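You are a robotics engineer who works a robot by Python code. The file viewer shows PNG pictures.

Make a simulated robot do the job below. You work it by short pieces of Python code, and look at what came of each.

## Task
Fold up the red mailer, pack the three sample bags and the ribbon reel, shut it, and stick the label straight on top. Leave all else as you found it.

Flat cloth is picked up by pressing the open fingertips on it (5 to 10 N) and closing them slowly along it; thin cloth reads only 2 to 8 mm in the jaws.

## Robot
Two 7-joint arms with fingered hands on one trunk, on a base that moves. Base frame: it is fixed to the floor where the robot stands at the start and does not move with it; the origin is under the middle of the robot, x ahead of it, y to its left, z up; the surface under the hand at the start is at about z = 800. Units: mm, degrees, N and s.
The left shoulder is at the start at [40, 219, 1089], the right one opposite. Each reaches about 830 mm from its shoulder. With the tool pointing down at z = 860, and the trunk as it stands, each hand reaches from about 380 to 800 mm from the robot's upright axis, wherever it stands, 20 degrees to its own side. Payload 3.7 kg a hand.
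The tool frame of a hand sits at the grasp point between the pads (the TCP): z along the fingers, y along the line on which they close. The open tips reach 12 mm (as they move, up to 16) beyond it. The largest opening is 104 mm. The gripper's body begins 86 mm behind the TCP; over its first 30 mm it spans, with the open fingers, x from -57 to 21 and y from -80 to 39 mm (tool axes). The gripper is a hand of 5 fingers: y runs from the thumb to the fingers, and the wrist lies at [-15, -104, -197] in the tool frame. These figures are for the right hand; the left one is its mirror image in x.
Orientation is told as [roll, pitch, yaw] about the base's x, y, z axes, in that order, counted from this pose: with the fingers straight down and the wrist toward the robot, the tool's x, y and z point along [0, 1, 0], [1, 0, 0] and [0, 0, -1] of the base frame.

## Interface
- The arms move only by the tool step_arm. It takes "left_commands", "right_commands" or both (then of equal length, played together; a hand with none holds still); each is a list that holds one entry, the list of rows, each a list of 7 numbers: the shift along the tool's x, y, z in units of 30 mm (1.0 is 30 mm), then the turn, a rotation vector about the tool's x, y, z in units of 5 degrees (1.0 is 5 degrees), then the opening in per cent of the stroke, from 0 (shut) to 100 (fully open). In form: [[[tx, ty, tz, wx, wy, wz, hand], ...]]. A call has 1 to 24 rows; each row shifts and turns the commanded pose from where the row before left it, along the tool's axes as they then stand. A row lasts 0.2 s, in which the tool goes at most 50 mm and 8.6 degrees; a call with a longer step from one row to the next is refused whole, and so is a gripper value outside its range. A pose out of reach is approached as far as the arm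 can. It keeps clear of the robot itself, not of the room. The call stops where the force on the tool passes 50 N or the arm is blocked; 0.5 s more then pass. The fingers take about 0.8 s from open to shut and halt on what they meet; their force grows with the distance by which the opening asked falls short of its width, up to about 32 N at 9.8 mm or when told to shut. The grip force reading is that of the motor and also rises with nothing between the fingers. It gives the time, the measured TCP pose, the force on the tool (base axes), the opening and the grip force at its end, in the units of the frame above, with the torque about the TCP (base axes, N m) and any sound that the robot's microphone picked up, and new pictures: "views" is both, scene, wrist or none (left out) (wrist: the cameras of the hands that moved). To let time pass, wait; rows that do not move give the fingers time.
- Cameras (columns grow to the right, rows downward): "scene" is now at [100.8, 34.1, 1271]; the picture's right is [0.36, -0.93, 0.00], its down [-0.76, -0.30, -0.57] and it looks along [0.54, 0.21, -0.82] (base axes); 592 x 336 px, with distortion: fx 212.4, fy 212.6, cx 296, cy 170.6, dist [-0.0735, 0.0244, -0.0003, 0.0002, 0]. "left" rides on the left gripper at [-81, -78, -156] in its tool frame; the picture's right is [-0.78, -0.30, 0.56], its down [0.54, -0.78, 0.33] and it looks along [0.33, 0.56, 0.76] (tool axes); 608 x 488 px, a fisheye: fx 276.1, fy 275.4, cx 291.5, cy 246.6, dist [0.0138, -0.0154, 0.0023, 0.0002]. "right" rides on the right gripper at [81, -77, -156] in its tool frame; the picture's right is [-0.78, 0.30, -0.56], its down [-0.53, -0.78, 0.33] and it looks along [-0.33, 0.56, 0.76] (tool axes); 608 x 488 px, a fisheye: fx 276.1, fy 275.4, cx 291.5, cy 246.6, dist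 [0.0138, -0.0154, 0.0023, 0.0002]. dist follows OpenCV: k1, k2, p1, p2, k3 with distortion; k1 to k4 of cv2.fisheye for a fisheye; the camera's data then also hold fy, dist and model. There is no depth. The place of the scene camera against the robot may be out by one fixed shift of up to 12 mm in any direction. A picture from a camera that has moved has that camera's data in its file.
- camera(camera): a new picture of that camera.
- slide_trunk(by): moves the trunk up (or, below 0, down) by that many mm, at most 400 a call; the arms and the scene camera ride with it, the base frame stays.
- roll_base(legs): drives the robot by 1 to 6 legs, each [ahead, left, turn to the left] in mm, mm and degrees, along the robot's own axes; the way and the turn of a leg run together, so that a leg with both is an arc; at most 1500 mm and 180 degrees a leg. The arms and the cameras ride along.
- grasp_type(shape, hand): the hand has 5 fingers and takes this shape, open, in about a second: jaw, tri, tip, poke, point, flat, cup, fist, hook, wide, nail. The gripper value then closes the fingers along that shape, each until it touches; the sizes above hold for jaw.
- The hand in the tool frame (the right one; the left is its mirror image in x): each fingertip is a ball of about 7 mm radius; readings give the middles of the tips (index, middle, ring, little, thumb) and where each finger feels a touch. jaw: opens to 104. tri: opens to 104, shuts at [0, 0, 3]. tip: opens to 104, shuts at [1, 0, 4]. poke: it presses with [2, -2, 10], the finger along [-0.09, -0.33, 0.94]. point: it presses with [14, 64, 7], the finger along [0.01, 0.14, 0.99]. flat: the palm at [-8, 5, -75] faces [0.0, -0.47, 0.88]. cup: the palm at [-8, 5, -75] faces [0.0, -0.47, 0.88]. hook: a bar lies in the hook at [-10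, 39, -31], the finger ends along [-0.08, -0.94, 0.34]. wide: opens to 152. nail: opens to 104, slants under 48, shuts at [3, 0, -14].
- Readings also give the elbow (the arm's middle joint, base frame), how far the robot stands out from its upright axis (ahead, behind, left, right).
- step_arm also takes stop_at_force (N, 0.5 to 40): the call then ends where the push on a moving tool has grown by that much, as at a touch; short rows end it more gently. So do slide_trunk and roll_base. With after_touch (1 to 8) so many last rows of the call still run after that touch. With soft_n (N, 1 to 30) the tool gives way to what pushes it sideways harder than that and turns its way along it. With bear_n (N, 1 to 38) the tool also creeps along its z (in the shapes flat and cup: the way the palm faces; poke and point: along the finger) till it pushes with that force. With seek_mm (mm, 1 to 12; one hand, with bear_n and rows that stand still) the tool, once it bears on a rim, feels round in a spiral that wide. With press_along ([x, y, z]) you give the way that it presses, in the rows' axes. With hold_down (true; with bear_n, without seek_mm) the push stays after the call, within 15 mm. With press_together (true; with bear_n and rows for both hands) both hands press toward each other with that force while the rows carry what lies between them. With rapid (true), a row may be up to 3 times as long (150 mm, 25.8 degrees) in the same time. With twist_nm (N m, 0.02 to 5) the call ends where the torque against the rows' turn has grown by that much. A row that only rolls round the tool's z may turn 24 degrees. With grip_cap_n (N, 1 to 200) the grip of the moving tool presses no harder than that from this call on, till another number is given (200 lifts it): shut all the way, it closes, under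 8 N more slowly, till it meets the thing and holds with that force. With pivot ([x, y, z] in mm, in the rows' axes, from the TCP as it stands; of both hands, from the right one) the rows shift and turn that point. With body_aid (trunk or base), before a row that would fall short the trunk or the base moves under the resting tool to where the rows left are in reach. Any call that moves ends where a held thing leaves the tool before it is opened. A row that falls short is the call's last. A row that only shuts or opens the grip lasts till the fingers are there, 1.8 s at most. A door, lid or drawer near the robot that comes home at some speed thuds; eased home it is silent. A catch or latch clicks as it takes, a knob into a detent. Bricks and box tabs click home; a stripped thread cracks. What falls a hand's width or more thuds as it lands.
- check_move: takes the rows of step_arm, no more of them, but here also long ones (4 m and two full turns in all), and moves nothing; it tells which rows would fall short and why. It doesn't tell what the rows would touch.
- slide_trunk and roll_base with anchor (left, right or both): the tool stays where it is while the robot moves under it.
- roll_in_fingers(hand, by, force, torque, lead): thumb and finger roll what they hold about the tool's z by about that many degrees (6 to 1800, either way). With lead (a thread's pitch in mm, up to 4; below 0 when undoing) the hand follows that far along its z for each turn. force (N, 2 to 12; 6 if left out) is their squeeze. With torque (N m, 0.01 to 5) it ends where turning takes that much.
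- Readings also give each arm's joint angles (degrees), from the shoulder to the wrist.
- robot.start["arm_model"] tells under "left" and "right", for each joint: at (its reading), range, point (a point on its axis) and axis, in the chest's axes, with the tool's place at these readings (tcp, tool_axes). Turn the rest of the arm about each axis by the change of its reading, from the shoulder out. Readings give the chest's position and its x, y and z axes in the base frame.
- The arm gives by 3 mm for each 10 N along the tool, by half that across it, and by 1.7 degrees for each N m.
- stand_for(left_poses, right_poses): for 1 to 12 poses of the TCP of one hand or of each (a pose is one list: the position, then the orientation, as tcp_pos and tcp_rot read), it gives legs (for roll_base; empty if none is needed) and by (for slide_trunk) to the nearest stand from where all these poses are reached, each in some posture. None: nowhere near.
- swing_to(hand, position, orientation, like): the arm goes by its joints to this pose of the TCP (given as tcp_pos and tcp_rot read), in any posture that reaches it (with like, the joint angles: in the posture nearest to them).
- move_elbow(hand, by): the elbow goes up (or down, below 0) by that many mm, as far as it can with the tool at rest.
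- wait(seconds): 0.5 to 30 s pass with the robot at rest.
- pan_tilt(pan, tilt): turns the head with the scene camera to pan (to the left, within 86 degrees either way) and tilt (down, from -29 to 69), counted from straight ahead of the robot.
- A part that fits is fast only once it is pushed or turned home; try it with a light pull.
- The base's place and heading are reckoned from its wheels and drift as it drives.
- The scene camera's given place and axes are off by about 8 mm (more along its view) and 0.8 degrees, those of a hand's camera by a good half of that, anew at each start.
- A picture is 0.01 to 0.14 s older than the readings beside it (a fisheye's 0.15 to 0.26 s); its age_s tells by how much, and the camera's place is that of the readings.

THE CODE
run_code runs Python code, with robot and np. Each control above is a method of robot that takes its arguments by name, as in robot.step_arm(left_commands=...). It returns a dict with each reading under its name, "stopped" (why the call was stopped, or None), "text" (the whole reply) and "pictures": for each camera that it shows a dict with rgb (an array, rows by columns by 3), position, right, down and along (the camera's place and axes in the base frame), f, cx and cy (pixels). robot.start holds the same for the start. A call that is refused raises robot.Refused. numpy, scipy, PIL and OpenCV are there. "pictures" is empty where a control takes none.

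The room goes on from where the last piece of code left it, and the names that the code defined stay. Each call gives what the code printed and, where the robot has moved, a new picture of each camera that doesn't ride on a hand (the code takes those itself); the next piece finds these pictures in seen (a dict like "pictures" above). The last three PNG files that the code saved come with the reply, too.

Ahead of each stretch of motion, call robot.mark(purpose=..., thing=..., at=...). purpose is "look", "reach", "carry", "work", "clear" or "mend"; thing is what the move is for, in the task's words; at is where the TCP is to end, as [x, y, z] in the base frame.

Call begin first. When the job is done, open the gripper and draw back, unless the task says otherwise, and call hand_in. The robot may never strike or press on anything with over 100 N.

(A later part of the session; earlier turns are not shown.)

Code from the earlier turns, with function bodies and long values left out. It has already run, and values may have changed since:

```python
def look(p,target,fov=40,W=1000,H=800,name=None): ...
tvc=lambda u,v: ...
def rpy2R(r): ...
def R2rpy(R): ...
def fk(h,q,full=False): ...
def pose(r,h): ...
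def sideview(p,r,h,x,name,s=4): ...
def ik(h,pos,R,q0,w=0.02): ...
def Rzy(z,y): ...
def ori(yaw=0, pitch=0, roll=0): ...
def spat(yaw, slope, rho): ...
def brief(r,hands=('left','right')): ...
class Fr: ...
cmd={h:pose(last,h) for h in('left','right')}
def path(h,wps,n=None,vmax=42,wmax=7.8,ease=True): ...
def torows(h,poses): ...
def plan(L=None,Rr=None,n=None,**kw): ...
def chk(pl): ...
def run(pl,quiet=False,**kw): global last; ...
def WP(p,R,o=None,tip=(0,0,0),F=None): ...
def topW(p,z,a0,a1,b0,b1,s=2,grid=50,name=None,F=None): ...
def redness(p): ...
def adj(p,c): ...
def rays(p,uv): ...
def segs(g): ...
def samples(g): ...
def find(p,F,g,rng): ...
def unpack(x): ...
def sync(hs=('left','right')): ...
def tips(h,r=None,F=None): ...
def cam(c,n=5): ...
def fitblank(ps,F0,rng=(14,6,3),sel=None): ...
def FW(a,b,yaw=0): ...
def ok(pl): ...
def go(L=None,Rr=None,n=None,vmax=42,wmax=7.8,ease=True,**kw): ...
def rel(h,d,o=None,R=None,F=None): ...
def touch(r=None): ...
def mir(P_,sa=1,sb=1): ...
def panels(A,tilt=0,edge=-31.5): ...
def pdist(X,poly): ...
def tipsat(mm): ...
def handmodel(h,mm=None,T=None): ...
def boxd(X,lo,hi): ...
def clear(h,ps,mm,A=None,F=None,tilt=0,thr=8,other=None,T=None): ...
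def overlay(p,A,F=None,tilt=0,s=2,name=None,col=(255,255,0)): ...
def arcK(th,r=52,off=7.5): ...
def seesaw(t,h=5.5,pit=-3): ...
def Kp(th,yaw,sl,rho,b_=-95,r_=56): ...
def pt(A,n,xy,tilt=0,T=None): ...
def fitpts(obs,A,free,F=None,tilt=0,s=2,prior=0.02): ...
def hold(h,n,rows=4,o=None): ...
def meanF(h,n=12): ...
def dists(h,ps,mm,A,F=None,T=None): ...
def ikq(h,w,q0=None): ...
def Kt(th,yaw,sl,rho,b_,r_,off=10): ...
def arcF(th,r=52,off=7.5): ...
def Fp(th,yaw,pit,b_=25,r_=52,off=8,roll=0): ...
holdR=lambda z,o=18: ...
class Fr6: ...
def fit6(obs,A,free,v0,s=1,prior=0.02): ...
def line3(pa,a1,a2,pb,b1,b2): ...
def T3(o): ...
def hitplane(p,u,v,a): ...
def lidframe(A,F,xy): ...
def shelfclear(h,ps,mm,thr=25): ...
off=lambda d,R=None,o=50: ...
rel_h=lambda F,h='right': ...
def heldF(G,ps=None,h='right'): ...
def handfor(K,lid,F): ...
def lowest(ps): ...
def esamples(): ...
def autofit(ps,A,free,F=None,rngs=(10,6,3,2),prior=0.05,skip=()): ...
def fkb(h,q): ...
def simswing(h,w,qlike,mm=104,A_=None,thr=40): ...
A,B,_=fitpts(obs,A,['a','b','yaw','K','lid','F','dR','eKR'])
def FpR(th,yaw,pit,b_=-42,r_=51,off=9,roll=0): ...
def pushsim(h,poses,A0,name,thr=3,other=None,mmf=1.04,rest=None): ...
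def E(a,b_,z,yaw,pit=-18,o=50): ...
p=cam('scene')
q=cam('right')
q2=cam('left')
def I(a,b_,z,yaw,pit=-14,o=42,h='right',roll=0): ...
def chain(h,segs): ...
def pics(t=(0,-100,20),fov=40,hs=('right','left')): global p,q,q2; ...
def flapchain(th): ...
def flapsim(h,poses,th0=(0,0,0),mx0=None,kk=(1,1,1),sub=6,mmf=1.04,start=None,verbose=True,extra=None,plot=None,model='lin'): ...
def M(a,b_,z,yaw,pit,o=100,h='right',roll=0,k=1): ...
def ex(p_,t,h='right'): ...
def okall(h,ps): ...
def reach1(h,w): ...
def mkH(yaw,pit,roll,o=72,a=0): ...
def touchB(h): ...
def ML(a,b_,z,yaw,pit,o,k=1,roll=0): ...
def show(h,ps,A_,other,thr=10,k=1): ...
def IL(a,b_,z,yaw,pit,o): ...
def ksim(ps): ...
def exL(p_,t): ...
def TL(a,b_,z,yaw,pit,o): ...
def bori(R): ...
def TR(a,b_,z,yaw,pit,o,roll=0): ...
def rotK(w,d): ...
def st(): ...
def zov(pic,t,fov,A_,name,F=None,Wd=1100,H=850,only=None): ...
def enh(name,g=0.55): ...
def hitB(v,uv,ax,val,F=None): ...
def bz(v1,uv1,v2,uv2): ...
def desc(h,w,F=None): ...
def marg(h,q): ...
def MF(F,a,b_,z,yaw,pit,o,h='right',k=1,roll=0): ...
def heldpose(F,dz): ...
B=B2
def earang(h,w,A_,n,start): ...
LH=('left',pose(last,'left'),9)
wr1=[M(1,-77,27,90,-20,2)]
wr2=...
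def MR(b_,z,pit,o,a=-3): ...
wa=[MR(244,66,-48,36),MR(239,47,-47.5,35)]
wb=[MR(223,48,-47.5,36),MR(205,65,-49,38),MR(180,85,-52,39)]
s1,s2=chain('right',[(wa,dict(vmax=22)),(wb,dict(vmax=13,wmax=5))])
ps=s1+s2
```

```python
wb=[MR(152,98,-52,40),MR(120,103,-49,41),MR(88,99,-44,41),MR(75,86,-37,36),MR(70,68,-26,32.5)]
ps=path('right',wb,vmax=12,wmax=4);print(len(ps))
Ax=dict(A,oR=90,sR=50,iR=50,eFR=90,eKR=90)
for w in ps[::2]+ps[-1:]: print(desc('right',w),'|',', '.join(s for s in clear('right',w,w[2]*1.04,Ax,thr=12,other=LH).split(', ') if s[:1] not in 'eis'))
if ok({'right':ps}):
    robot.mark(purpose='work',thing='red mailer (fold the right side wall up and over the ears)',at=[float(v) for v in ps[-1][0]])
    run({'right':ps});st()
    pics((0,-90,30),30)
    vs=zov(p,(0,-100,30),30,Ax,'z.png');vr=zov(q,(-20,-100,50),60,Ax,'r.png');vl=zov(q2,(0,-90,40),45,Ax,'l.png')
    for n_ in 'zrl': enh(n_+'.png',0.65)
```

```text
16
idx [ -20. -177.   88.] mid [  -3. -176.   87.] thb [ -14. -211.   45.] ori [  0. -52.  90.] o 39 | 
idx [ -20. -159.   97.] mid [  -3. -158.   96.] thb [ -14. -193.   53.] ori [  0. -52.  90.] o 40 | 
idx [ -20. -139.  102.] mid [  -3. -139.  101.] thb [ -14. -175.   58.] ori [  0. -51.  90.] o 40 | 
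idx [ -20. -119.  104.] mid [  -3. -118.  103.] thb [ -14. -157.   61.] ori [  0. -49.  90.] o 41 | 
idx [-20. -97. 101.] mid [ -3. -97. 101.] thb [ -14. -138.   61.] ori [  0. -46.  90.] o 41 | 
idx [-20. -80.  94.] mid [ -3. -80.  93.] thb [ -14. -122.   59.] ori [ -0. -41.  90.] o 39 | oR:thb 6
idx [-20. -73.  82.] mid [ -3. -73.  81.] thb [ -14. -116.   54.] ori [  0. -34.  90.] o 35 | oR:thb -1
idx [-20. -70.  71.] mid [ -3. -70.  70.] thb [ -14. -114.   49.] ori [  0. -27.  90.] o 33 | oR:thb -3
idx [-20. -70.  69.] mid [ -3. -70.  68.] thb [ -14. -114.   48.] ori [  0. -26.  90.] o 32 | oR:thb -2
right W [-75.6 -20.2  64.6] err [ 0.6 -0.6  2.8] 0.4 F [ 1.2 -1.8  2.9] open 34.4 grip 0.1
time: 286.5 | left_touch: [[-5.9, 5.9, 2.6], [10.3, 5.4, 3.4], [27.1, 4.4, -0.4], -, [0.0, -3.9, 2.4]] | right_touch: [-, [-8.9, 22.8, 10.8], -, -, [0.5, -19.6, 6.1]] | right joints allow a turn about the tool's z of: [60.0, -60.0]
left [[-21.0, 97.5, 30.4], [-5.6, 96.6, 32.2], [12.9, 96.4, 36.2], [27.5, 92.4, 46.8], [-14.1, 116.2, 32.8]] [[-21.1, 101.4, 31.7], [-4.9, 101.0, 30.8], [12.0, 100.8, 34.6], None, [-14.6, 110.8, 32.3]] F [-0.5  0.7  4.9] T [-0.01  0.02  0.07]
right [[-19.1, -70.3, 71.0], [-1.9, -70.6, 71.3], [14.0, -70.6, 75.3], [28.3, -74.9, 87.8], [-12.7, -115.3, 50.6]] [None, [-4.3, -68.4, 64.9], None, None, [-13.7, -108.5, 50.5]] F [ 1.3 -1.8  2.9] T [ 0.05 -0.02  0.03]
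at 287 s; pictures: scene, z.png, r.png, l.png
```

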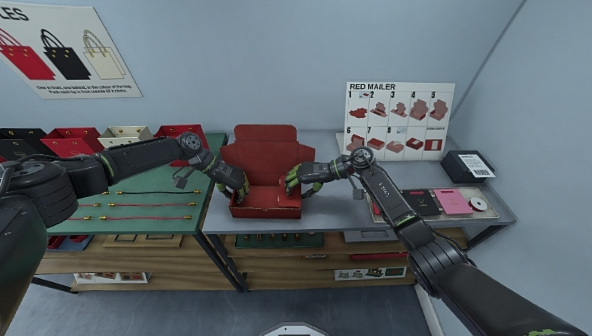

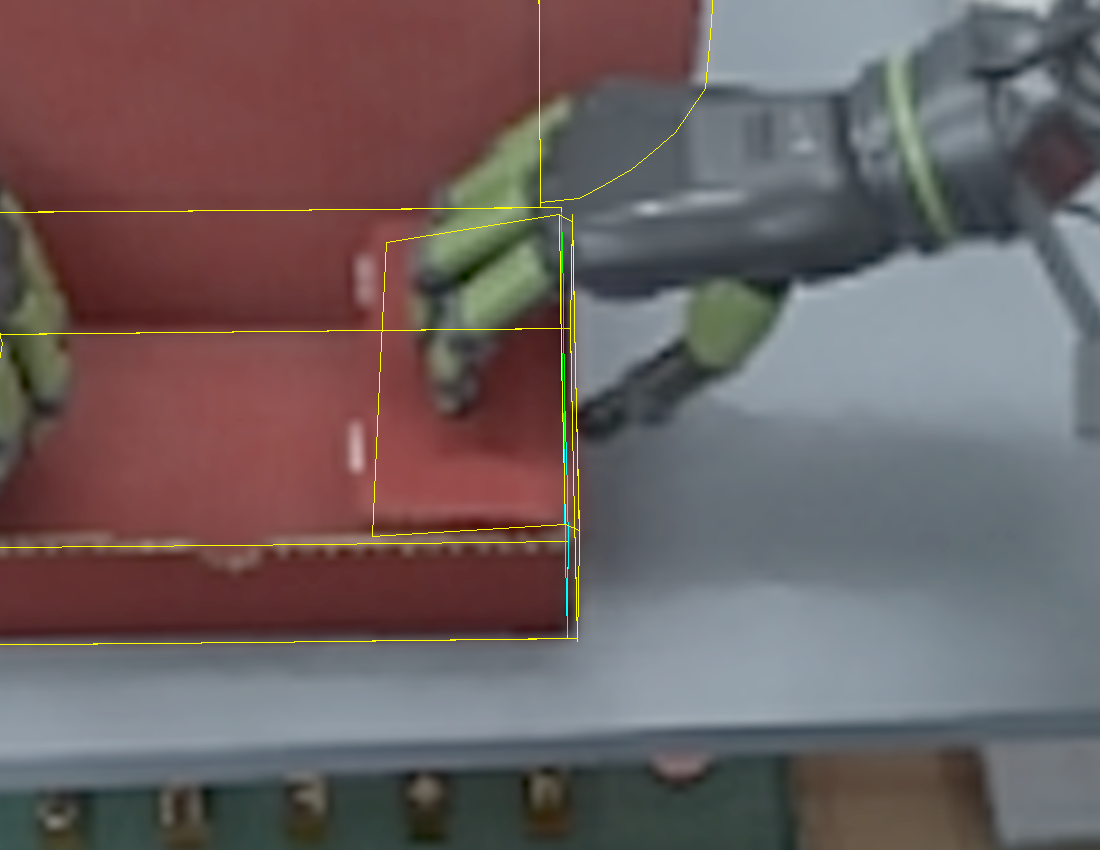

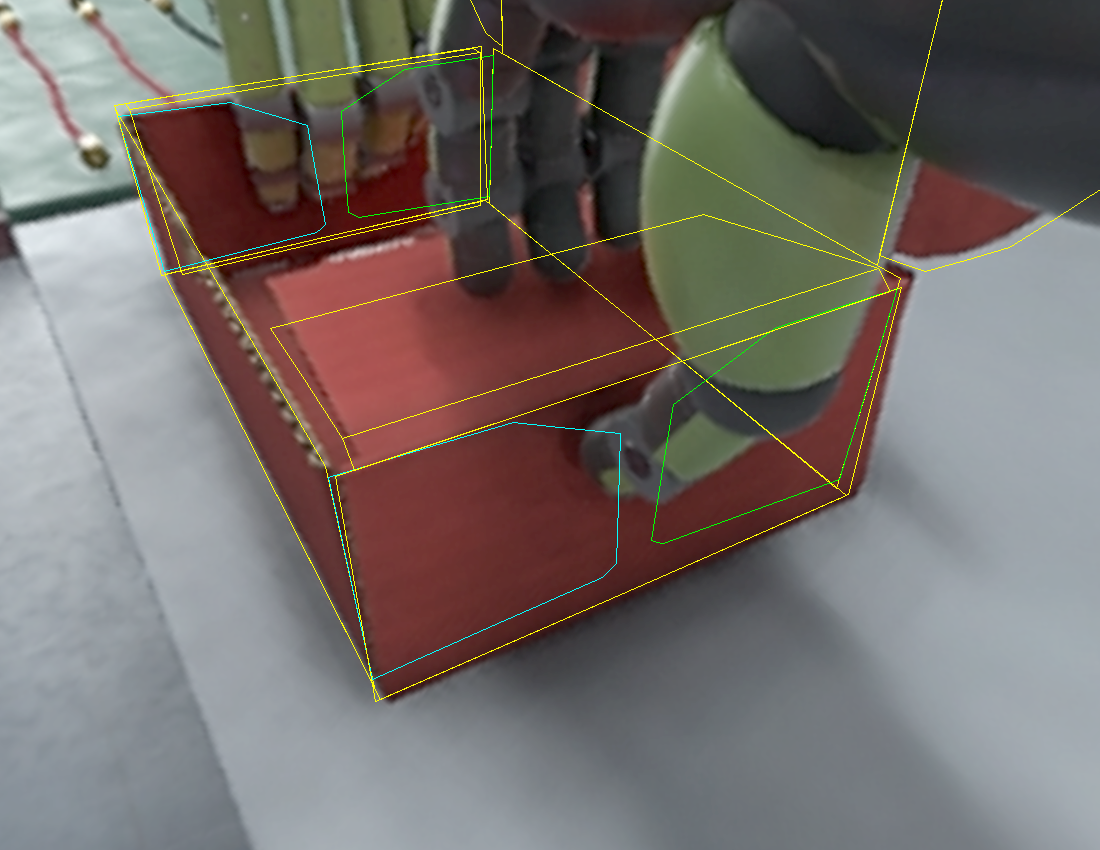

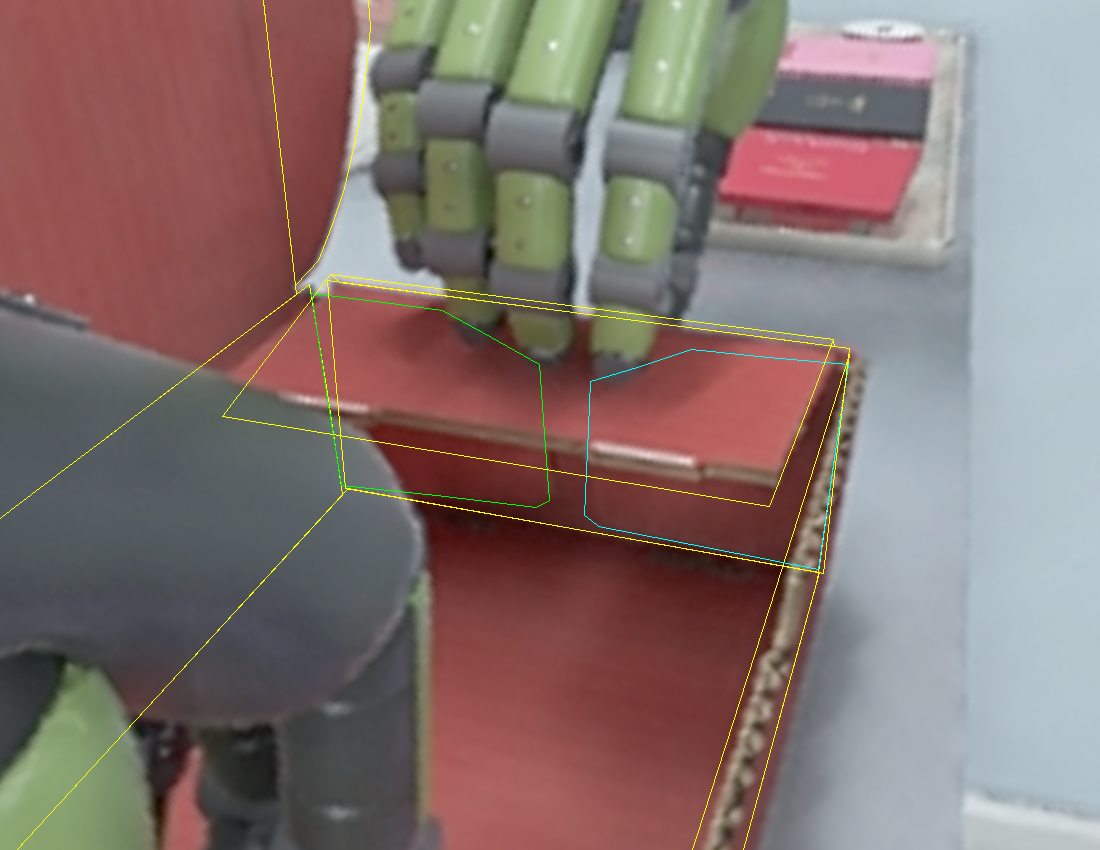

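```python
wb=[MR(70,57,-21,32),MR(74,45,-15,27.5),MR(83,34,-8,17.5)]
aT=B.inv(wb[-1][0])[0]
wc=[WP([aT,-103,35],ori(90,-8),6,F=B),WP([aT,-105.5,35.5],ori(90,-10),0,F=B)]
s1,s2=chain('right',[(wb,dict(vmax=6,wmax=3,ease=False)),(wc,dict(n=5))]);ps=s1+s2+[s2[-1]]*2
for w in ps: print(desc('right',w))
if ok({'right':ps}):
    robot.mark(purpose='work',thing='red mailer (roll the right inner wall down and press it out against the ears)',at=[float(v) for v in ps[-1][0]])
    run({'right':ps},stop_at_force=16);st()
    pics((0,-90,30),30)
    Ax=dict(A,oR=90,sR=90,iR=90,eFR=90,eKR=90)
    vl=look(q2,B.p((0,-90,25)),35,1100,850,'l.png');vr=look(q,B.p((-30,-100,50)),50,1100,850,'r.png')
    for n_ in 'zrl': enh(n_+'.png',0.6)
```

```text
idx [-20. -70.  63.] mid [ -3. -70.  62.] thb [ -14. -114.   44.] ori [  0. -23.  90.] o 32
idx [-20. -70.  58.] mid [ -3. -70.  57.] thb [ -14. -115.   41.] ori [  0. -21.  90.] o 32
idx [-20. -71.  52.] mid [ -3. -71.  51.] thb [ -14. -115.   38.] ori [  0. -18.  90.] o 30
idx [-20. -73.  47.] mid [ -3. -73.  46.] thb [ -14. -116.   36.] ori [  0. -16.  90.] o 28
idx [-20. -76.  43.] mid [ -3. -76.  42.] thb [ -14. -116.   34.] ori [  0. -13.  90.] o 25
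idx [-20. -79.  38.] mid [ -3. -79.  38.] thb [ -14. -116.   32.] ori [  0. -11.  90.] o 21
idx [-20. -83.  35.] mid [ -3. -83.  34.] thb [ -14. -116.   30.] ori [-0. -8. 90.] o 18
idx [-20. -87.  34.] mid [ -3. -87.  33.] thb [ -14. -115.   30.] ori [ 0. -8. 90.] o 12
idx [-20. -93.  33.] mid [ -3. -94.  32.] thb [ -14. -114.   30.] ori [ 0. -8. 90.] o 5
idx [-20. -96.  32.] mid [ -3. -96.  32.] thb [ -14. -114.   31.] ori [-0. -9. 90.] o 3
idx [-20. -97.  33.] mid [ -3. -97.  33.] thb [ -14. -113.   31.] ori [  0. -10.  90.] o 1
idx [-20. -98.  33.] mid [ -3. -98.  33.] thb [ -14. -113.   31.] ori [  0. -10.  90.] o 0
idx [-20. -98.  33.] mid [ -3. -98.  33.] thb [ -14. -113.   31.] ori [  0. -10.  90.] o 0
idx [-20. -98.  33.] mid [ -3. -98.  33.] thb [ -14. -113.   31.] ori [  0. -10.  90.] o 0
right W [-75.  -31.9  35.7] err [1.8 0.2 0.2] 0.3 F [-0.2  4.7  1.5] open 17.0 grip 19.9
time: 289.8 | left_mean force: [0.3, -1.32, 4.91] | left_touch: [[-5.1, 6.0, 2.5], [10.2, 4.8, 1.7], [29.0, 4.8, -0.9], -, [-0.3, -3.7, 0.9]] | right_mean force: [-0.34, 3.54, 1.15] | right_touch: [[5.3, 10.9, 4.5], [-11.6, 10.6, 4.4], [-26.6, 9.9, -0.1], [-42.2, 9.1, -11.4], [-0.8, -6.8, 1.9]] | right joints allow a turn about the tool's z of: [60.0, -50.0]
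left [[-22.0, 97.2, 30.6], [-6.7, 96.2, 31.5], [11.8, 95.9, 35.5], [26.5, 91.9, 46.1], [-15.3, 113.9, 31.7]] [[-21.3, 101.0, 31.1], [-6.0, 101.2, 31.8], [12.8, 99.8, 34.3], None, [-15.9, 110.3, 33.1]] F [-0.1 -1.2  4.3] T [-0.05 -0.02 -0.05]
right [[-18.0, -89.5, 34.5], [-1.3, -88.9, 34.9], [15.3, -89.2, 39.0], [29.8, -93.6, 50.2], [-12.3, -116.2, 31.7]] [[-17.5, -93.7, 33.1], [-0.6, -94.1, 33.1], [14.4, -95.6, 37.4], [30.0, -98.3, 48.4], [-11.4, -111.6, 32.7]] F [-0.4  4.7  1.5] T [ 0.04 -0.    0.14]
at 290 s; pictures: scene, z.png, r.png, l.png
```

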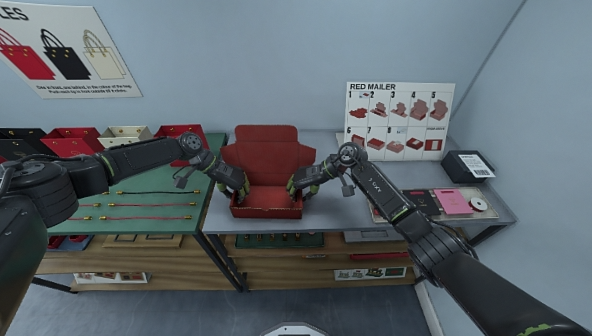

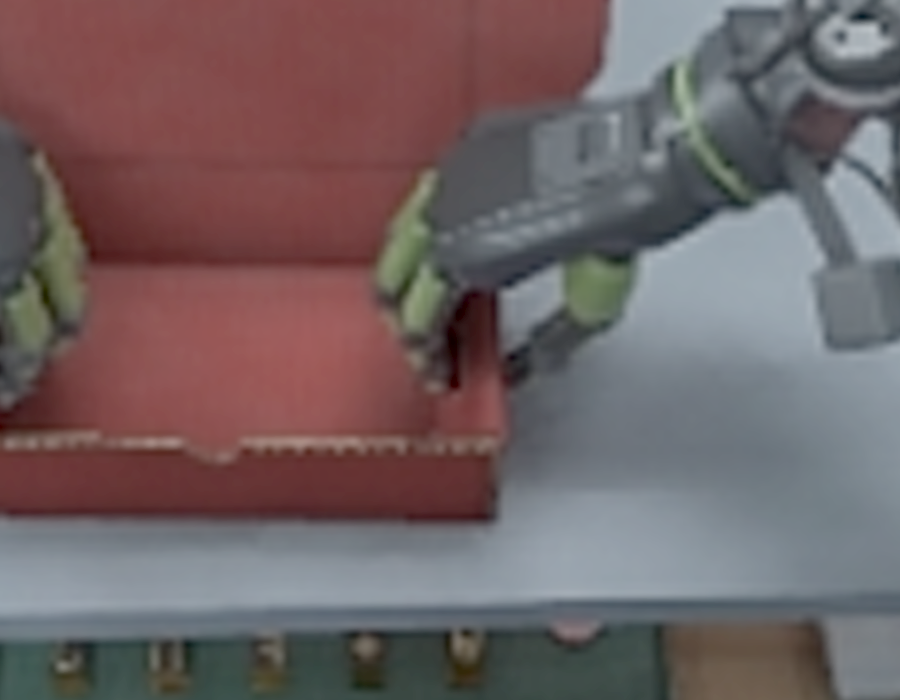

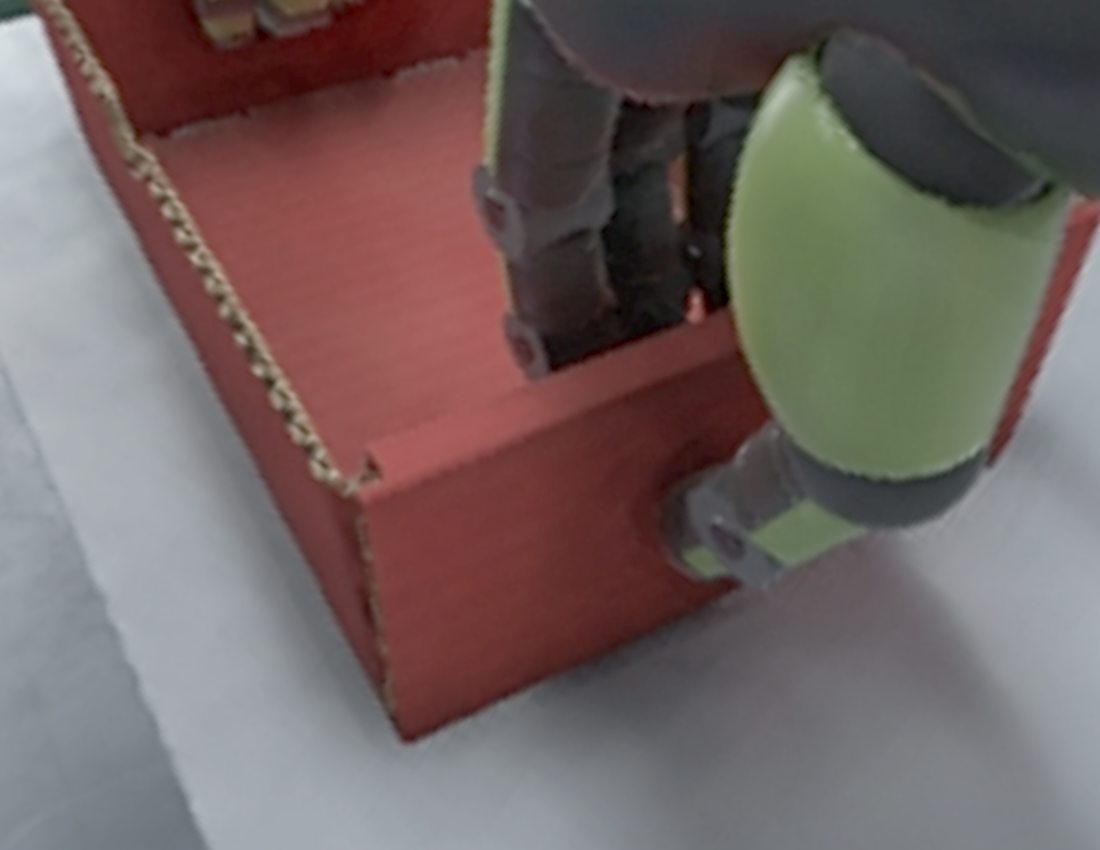

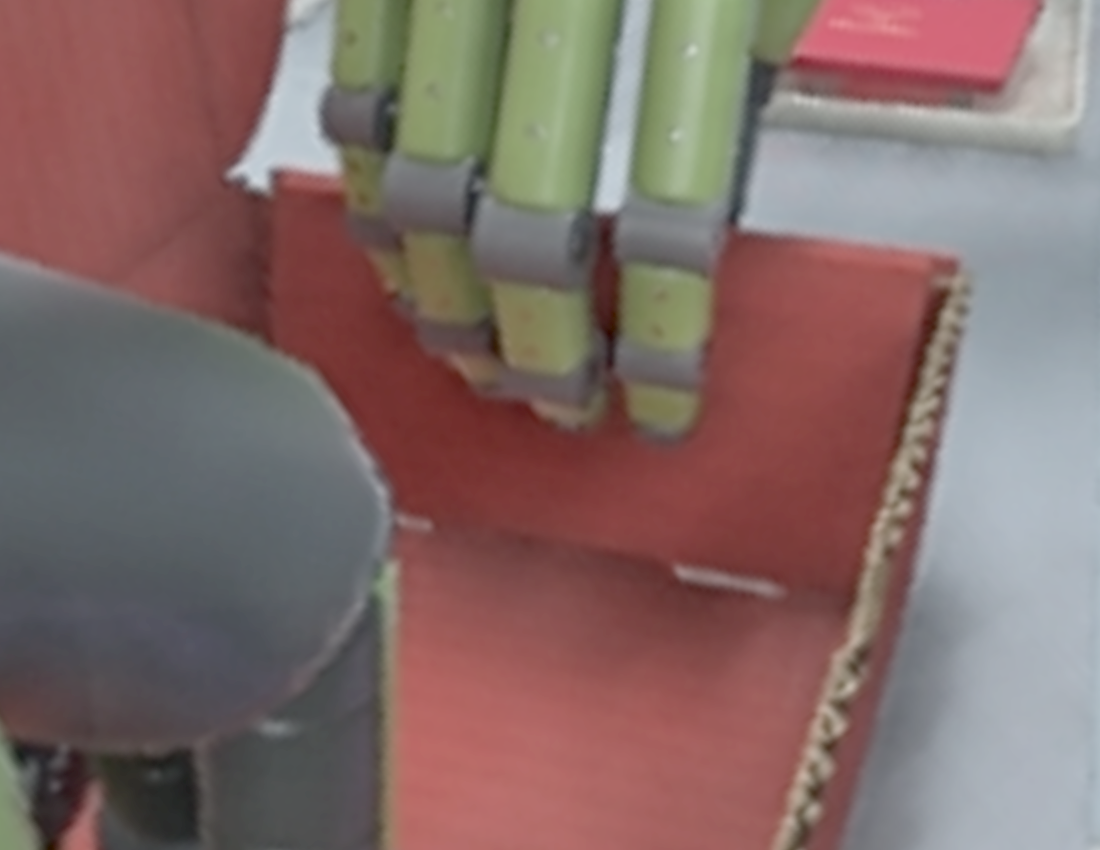

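```python
wc=[WP([aT,-104.5,36.5],ori(90,-15),0,F=B),WP([aT,-104,37.5],ori(90,-19),0,F=B)]
ps=path('right',wc,n=5);ps+=[ps[-1]]*3
if ok({'right':ps}):
    robot.mark(purpose='work',thing='red mailer (press the right inner wall out against the ears)',at=[float(v) for v in ps[-1][0]])
    run({'right':ps});st()
    pics((0,-90,30),30)
    vl=look(q2,B.p((0,-90,25)),35,1100,850,'l.png');vr=look(q,B.p((-30,-100,50)),50,1100,850,'r.png')
    for n_ in 'zrl': enh(n_+'.png',0.6)
```

```text
right W [-76.1 -30.2  36.8] err [ 0.6  0.4 -0.7] 1.0 F [-1.3 -2.2  0.7] open 9.8 grip 32.7
time: 291.8 | left_mean force: [-0.09, 1.29, 5.02] | left_touch: [[-5.0, 6.9, 3.1], [10.5, 4.8, 1.8], [28.3, 4.2, -1.3], -, [0.1, -4.6, 1.2]] | right_mean force: [-1.33, -1.84, 0.24] | right_touch: [[3.5, 5.9, 0.9], [-11.2, 6.5, 1.6], [-27.2, 7.3, -2.4], [-41.5, 10.0, -13.1], [0.2, -4.0, 2.6]] | right joints allow a turn about the tool's z of: [60.0, -50.0]
left [[-19.0, 97.8, 33.9], [-4.7, 96.9, 33.5], [13.9, 96.6, 37.6], [28.5, 92.6, 48.1], [-13.3, 114.6, 33.7]] [[-19.2, 100.8, 32.4], [-3.6, 101.8, 33.7], [14.2, 101.1, 36.8], None, [-13.4, 111.8, 34.8]] F [0.4 1.4 5.6] T [ 0.01  0.01 -0.04]
right [[-18.4, -93.5, 36.6], [-3.0, -93.2, 36.8], [12.9, -93.4, 40.6], [28.5, -93.7, 52.8], [-13.7, -110.8, 33.8]] [[-16.9, -97.7, 37.8], [-2.3, -96.8, 37.3], [13.8, -97.1, 41.3], [28.1, -97.7, 52.2], [-13.6, -106.6, 33.1]] F [-1.2 -2.2  0.7] T [-0.19  0.03  0.33]
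at 292 s; pictures: scene, z.png, r.png, l.png
```

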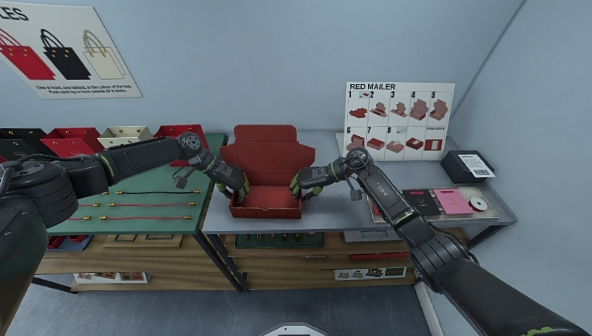

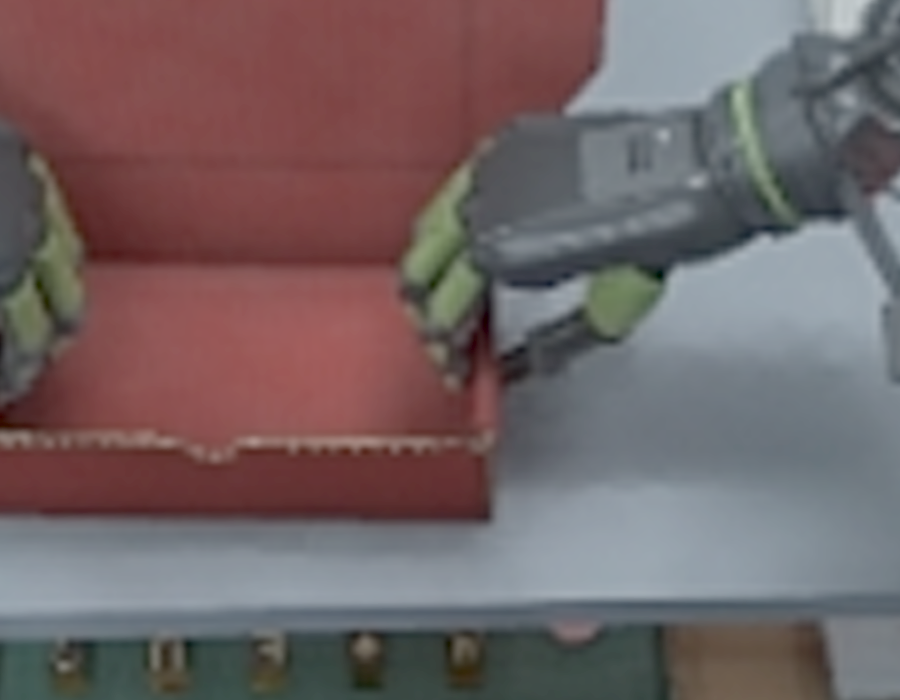

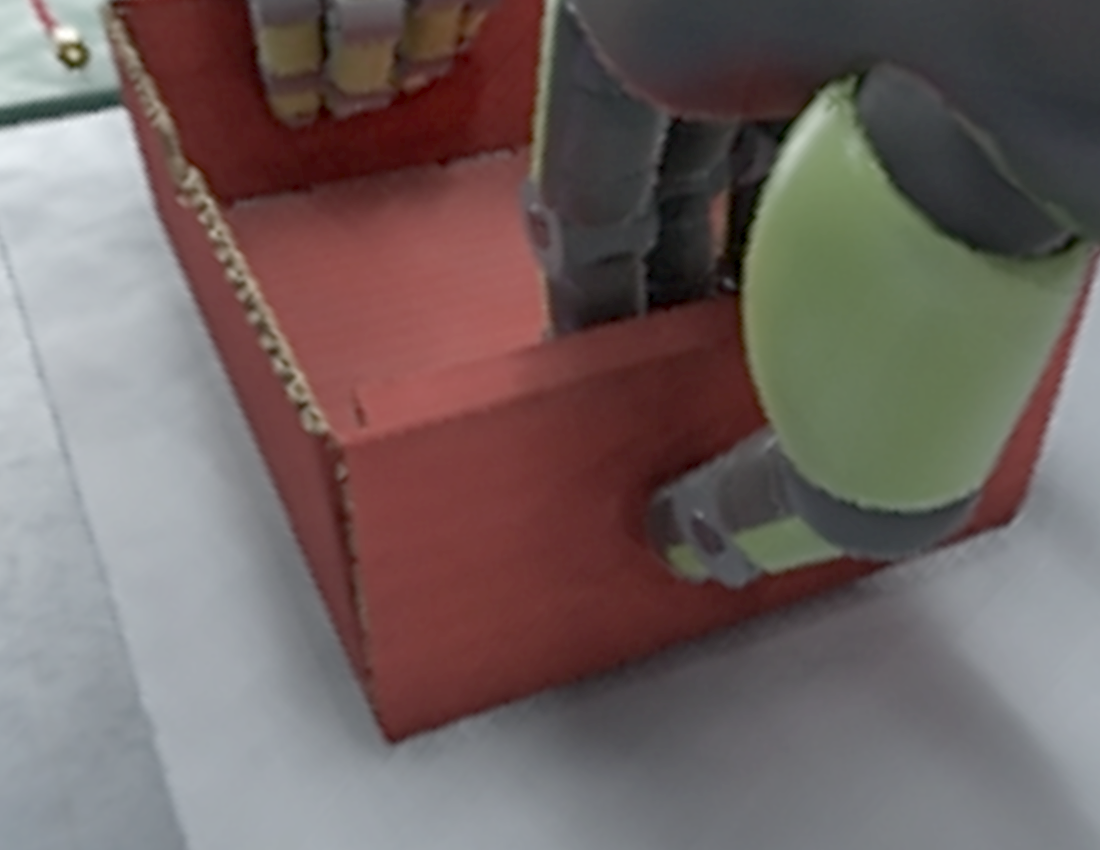

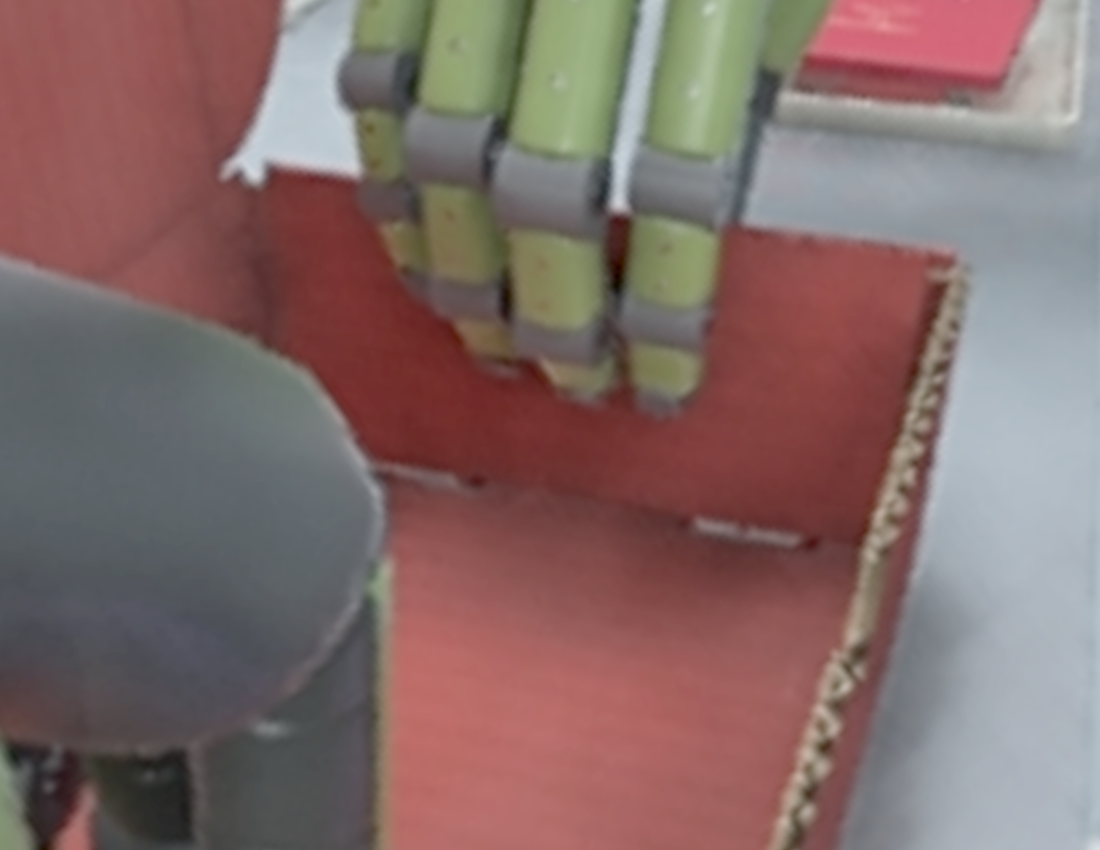

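```python
wc=[WP([aT+0.5,-104.5,33],ori(90,-11),0,F=B),WP([aT+0.5,-105,28.5],ori(90,-3),0,F=B)]
ps=path('right',wc,n=6);ps+=[ps[-1]]*2
if ok({'right':ps}):
    robot.mark(purpose='work',thing='red mailer (press the right inner wall down till its tabs click)',at=[float(v) for v in ps[-1][0]])
    run({'right':ps});st();cmd['right']=ps[-1][:2]
    pics((0,0,30),40)
    vl=look(q2,B.p((0,-90,25)),35,1100,850,'l.png');vr=look(q,B.p((0,90,25)),35,1100,850,'r.png')
    for n_ in 'zrl': enh(n_+'.png',0.6)
```

```text
right W [-75.3 -30.7  35.4] err [1.  0.9 6.9] 0.7 F [-2.8 -1.2 10.4] open 9.7 grip 32.3
time: 293.5 | left_mean force: [1.38, 0.75, 4.71] | left_touch: [[-5.5, 6.2, 2.9], [9.9, 5.1, 1.4], [28.0, 4.0, -1.9], -, [0.1, -4.0, 1.2]] | right_mean force: [-3.21, -1.04, 9.81] | right_touch: [[3.9, 5.5, 1.6], [-10.2, 5.3, 1.2], [-27.1, 5.6, -0.8], [-41.7, 6.5, -12.9], [-0.5, -5.0, 1.0]] | right joints allow a turn about the tool's z of: [50.0, -50.0]
left [[-19.0, 98.1, 33.9], [-4.6, 97.2, 33.5], [13.9, 96.9, 37.6], [28.5, 92.9, 48.1], [-13.2, 114.9, 33.7]] [[-19.7, 101.8, 32.7], [-4.2, 101.8, 34.1], [13.9, 101.6, 37.4], None, [-13.4, 111.5, 34.8]] F [0.9 1.6 4.2] T [-0.02 -0.02 -0.01]
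right [[-16.6, -94.9, 33.4], [-2.1, -93.6, 34.1], [14.2, -93.6, 37.2], [29.1, -92.7, 49.5], [-13.2, -113.3, 34.5]] [[-16.4, -98.5, 34.1], [-2.3, -98.6, 34.6], [14.6, -98.4, 36.8], [29.0, -98.2, 49.1], [-12.0, -109.0, 34.1]] F [-2.8 -1.3 10.4] T [ 0.06 -0.08  0.19]
at 294 s; pictures: scene, z.png, r.png, l.png
```

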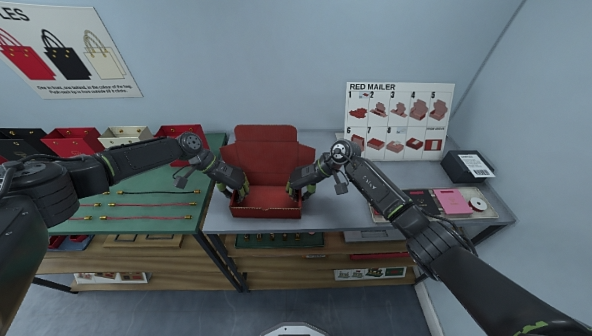

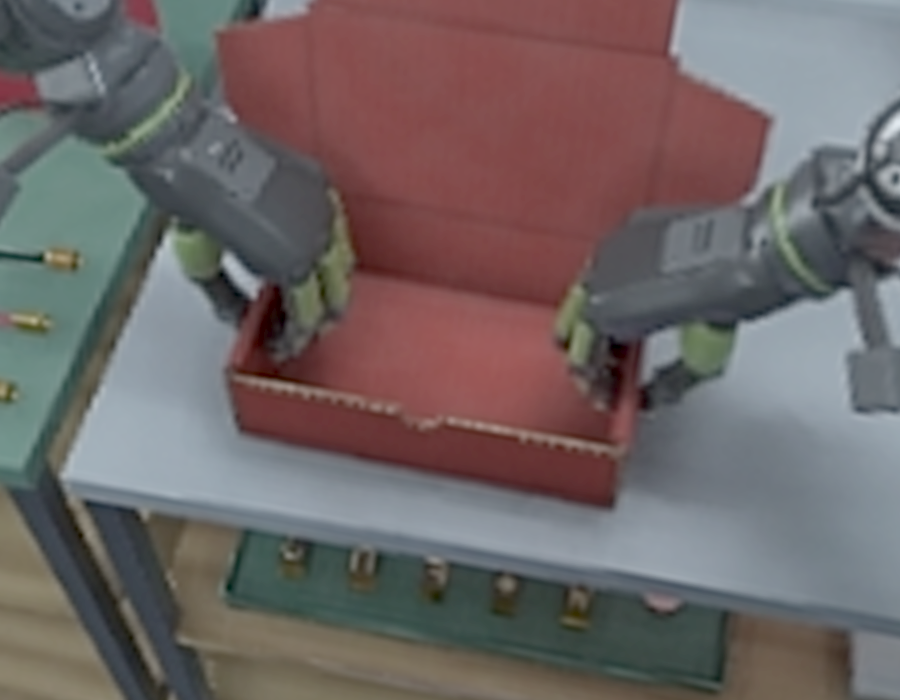

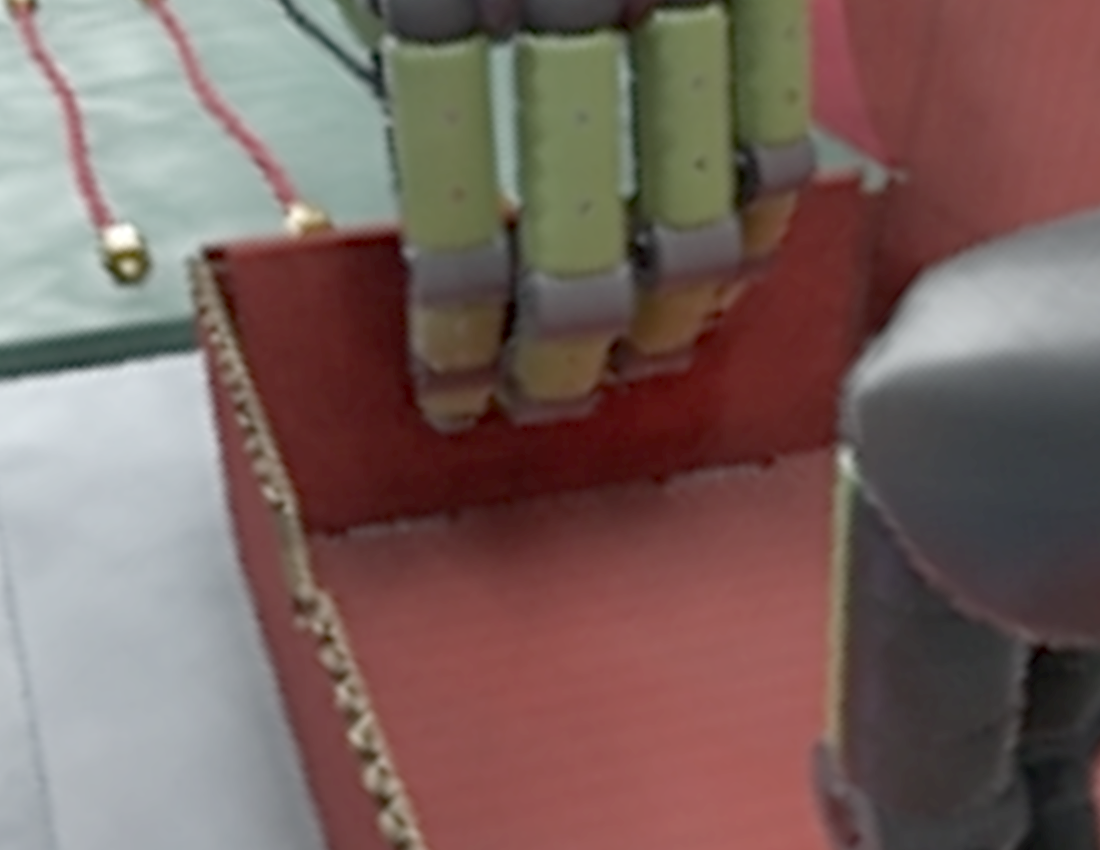

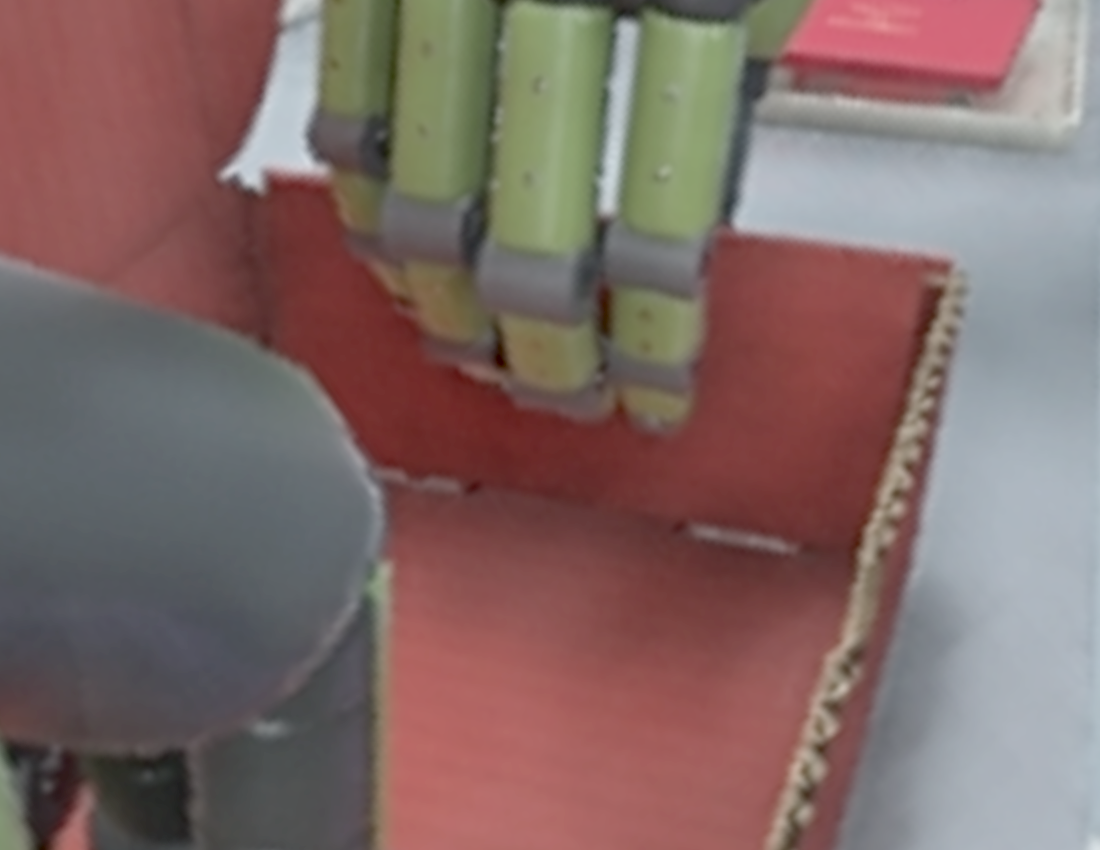

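```python
wc=[WP([aT+1.5,-106,27],ori(90,2),0,F=B),WP([aT+1.5,-106.5,25.5],ori(90,7),0,F=B)]
ps=path('right',wc,n=5);ps+=[ps[-1]]*2
if ok({'right':ps}):
    robot.mark(purpose='work',thing='red mailer (press the right inner wall down till its tabs click)',at=[float(v) for v in ps[-1][0]])
    run({'right':ps});st();cmd['right']=ps[-1][:2]
    pics((0,0,30),40)
    vl=look(q2,B.p((0,-90,25)),35,1100,850,'l.png');vr=look(q,B.p((0,90,25)),35,1100,850,'r.png')
    for n_ in 'zrl': enh(n_+'.png',0.6)
```

```text
right W [-73.6 -30.2  32.9] err [1.7 3.  7.4] 1.0 F [-4.8 -0.9 15. ] open 9.6 grip 32.5
time: 295.0 | left_mean force: [2.05, 0.1, 3.24] | left_touch: [[-5.4, 5.9, 2.7], [10.1, 4.9, 1.7], [28.5, 4.8, -0.7], -, [0.7, -4.6, 1.2]] | right_mean force: [-6.08, -1.19, 15.05] | right_touch: [[4.2, 5.1, 2.4], [-11.0, 5.0, 2.4], [-27.1, 3.5, 0.0], [-42.0, 2.9, -12.6], [0.9, -4.7, 1.1]] | right joints allow a turn about the tool's z of: [50.0, -40.0] | heard: click, click
left [[-19.3, 98.1, 33.9], [-4.9, 97.2, 33.5], [13.6, 97.0, 37.6], [28.3, 93.0, 48.1], [-13.5, 114.9, 33.7]] [[-19.9, 102.1, 32.9], [-4.3, 102.1, 33.8], [14.1, 100.9, 36.1], None, [-13.1, 112.1, 34.8]] F [ 0.3 -0.   4.2] T [-0.02  0.   -0.04]
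right [[-15.0, -94.8, 29.4], [0.3, -94.4, 29.7], [16.2, -94.6, 33.4], [30.7, -93.4, 45.0], [-11.5, -113.9, 32.7]] [[-15.1, -98.7, 29.9], [0.1, -98.7, 30.1], [16.2, -99.8, 32.8], [31.0, -98.9, 45.5], [-11.7, -108.2, 32.3]] F [-4.8 -1.1 15. ] T [ 0.09 -0.07  0.16]
at 295 s; pictures: scene, z.png, r.png, l.png
```

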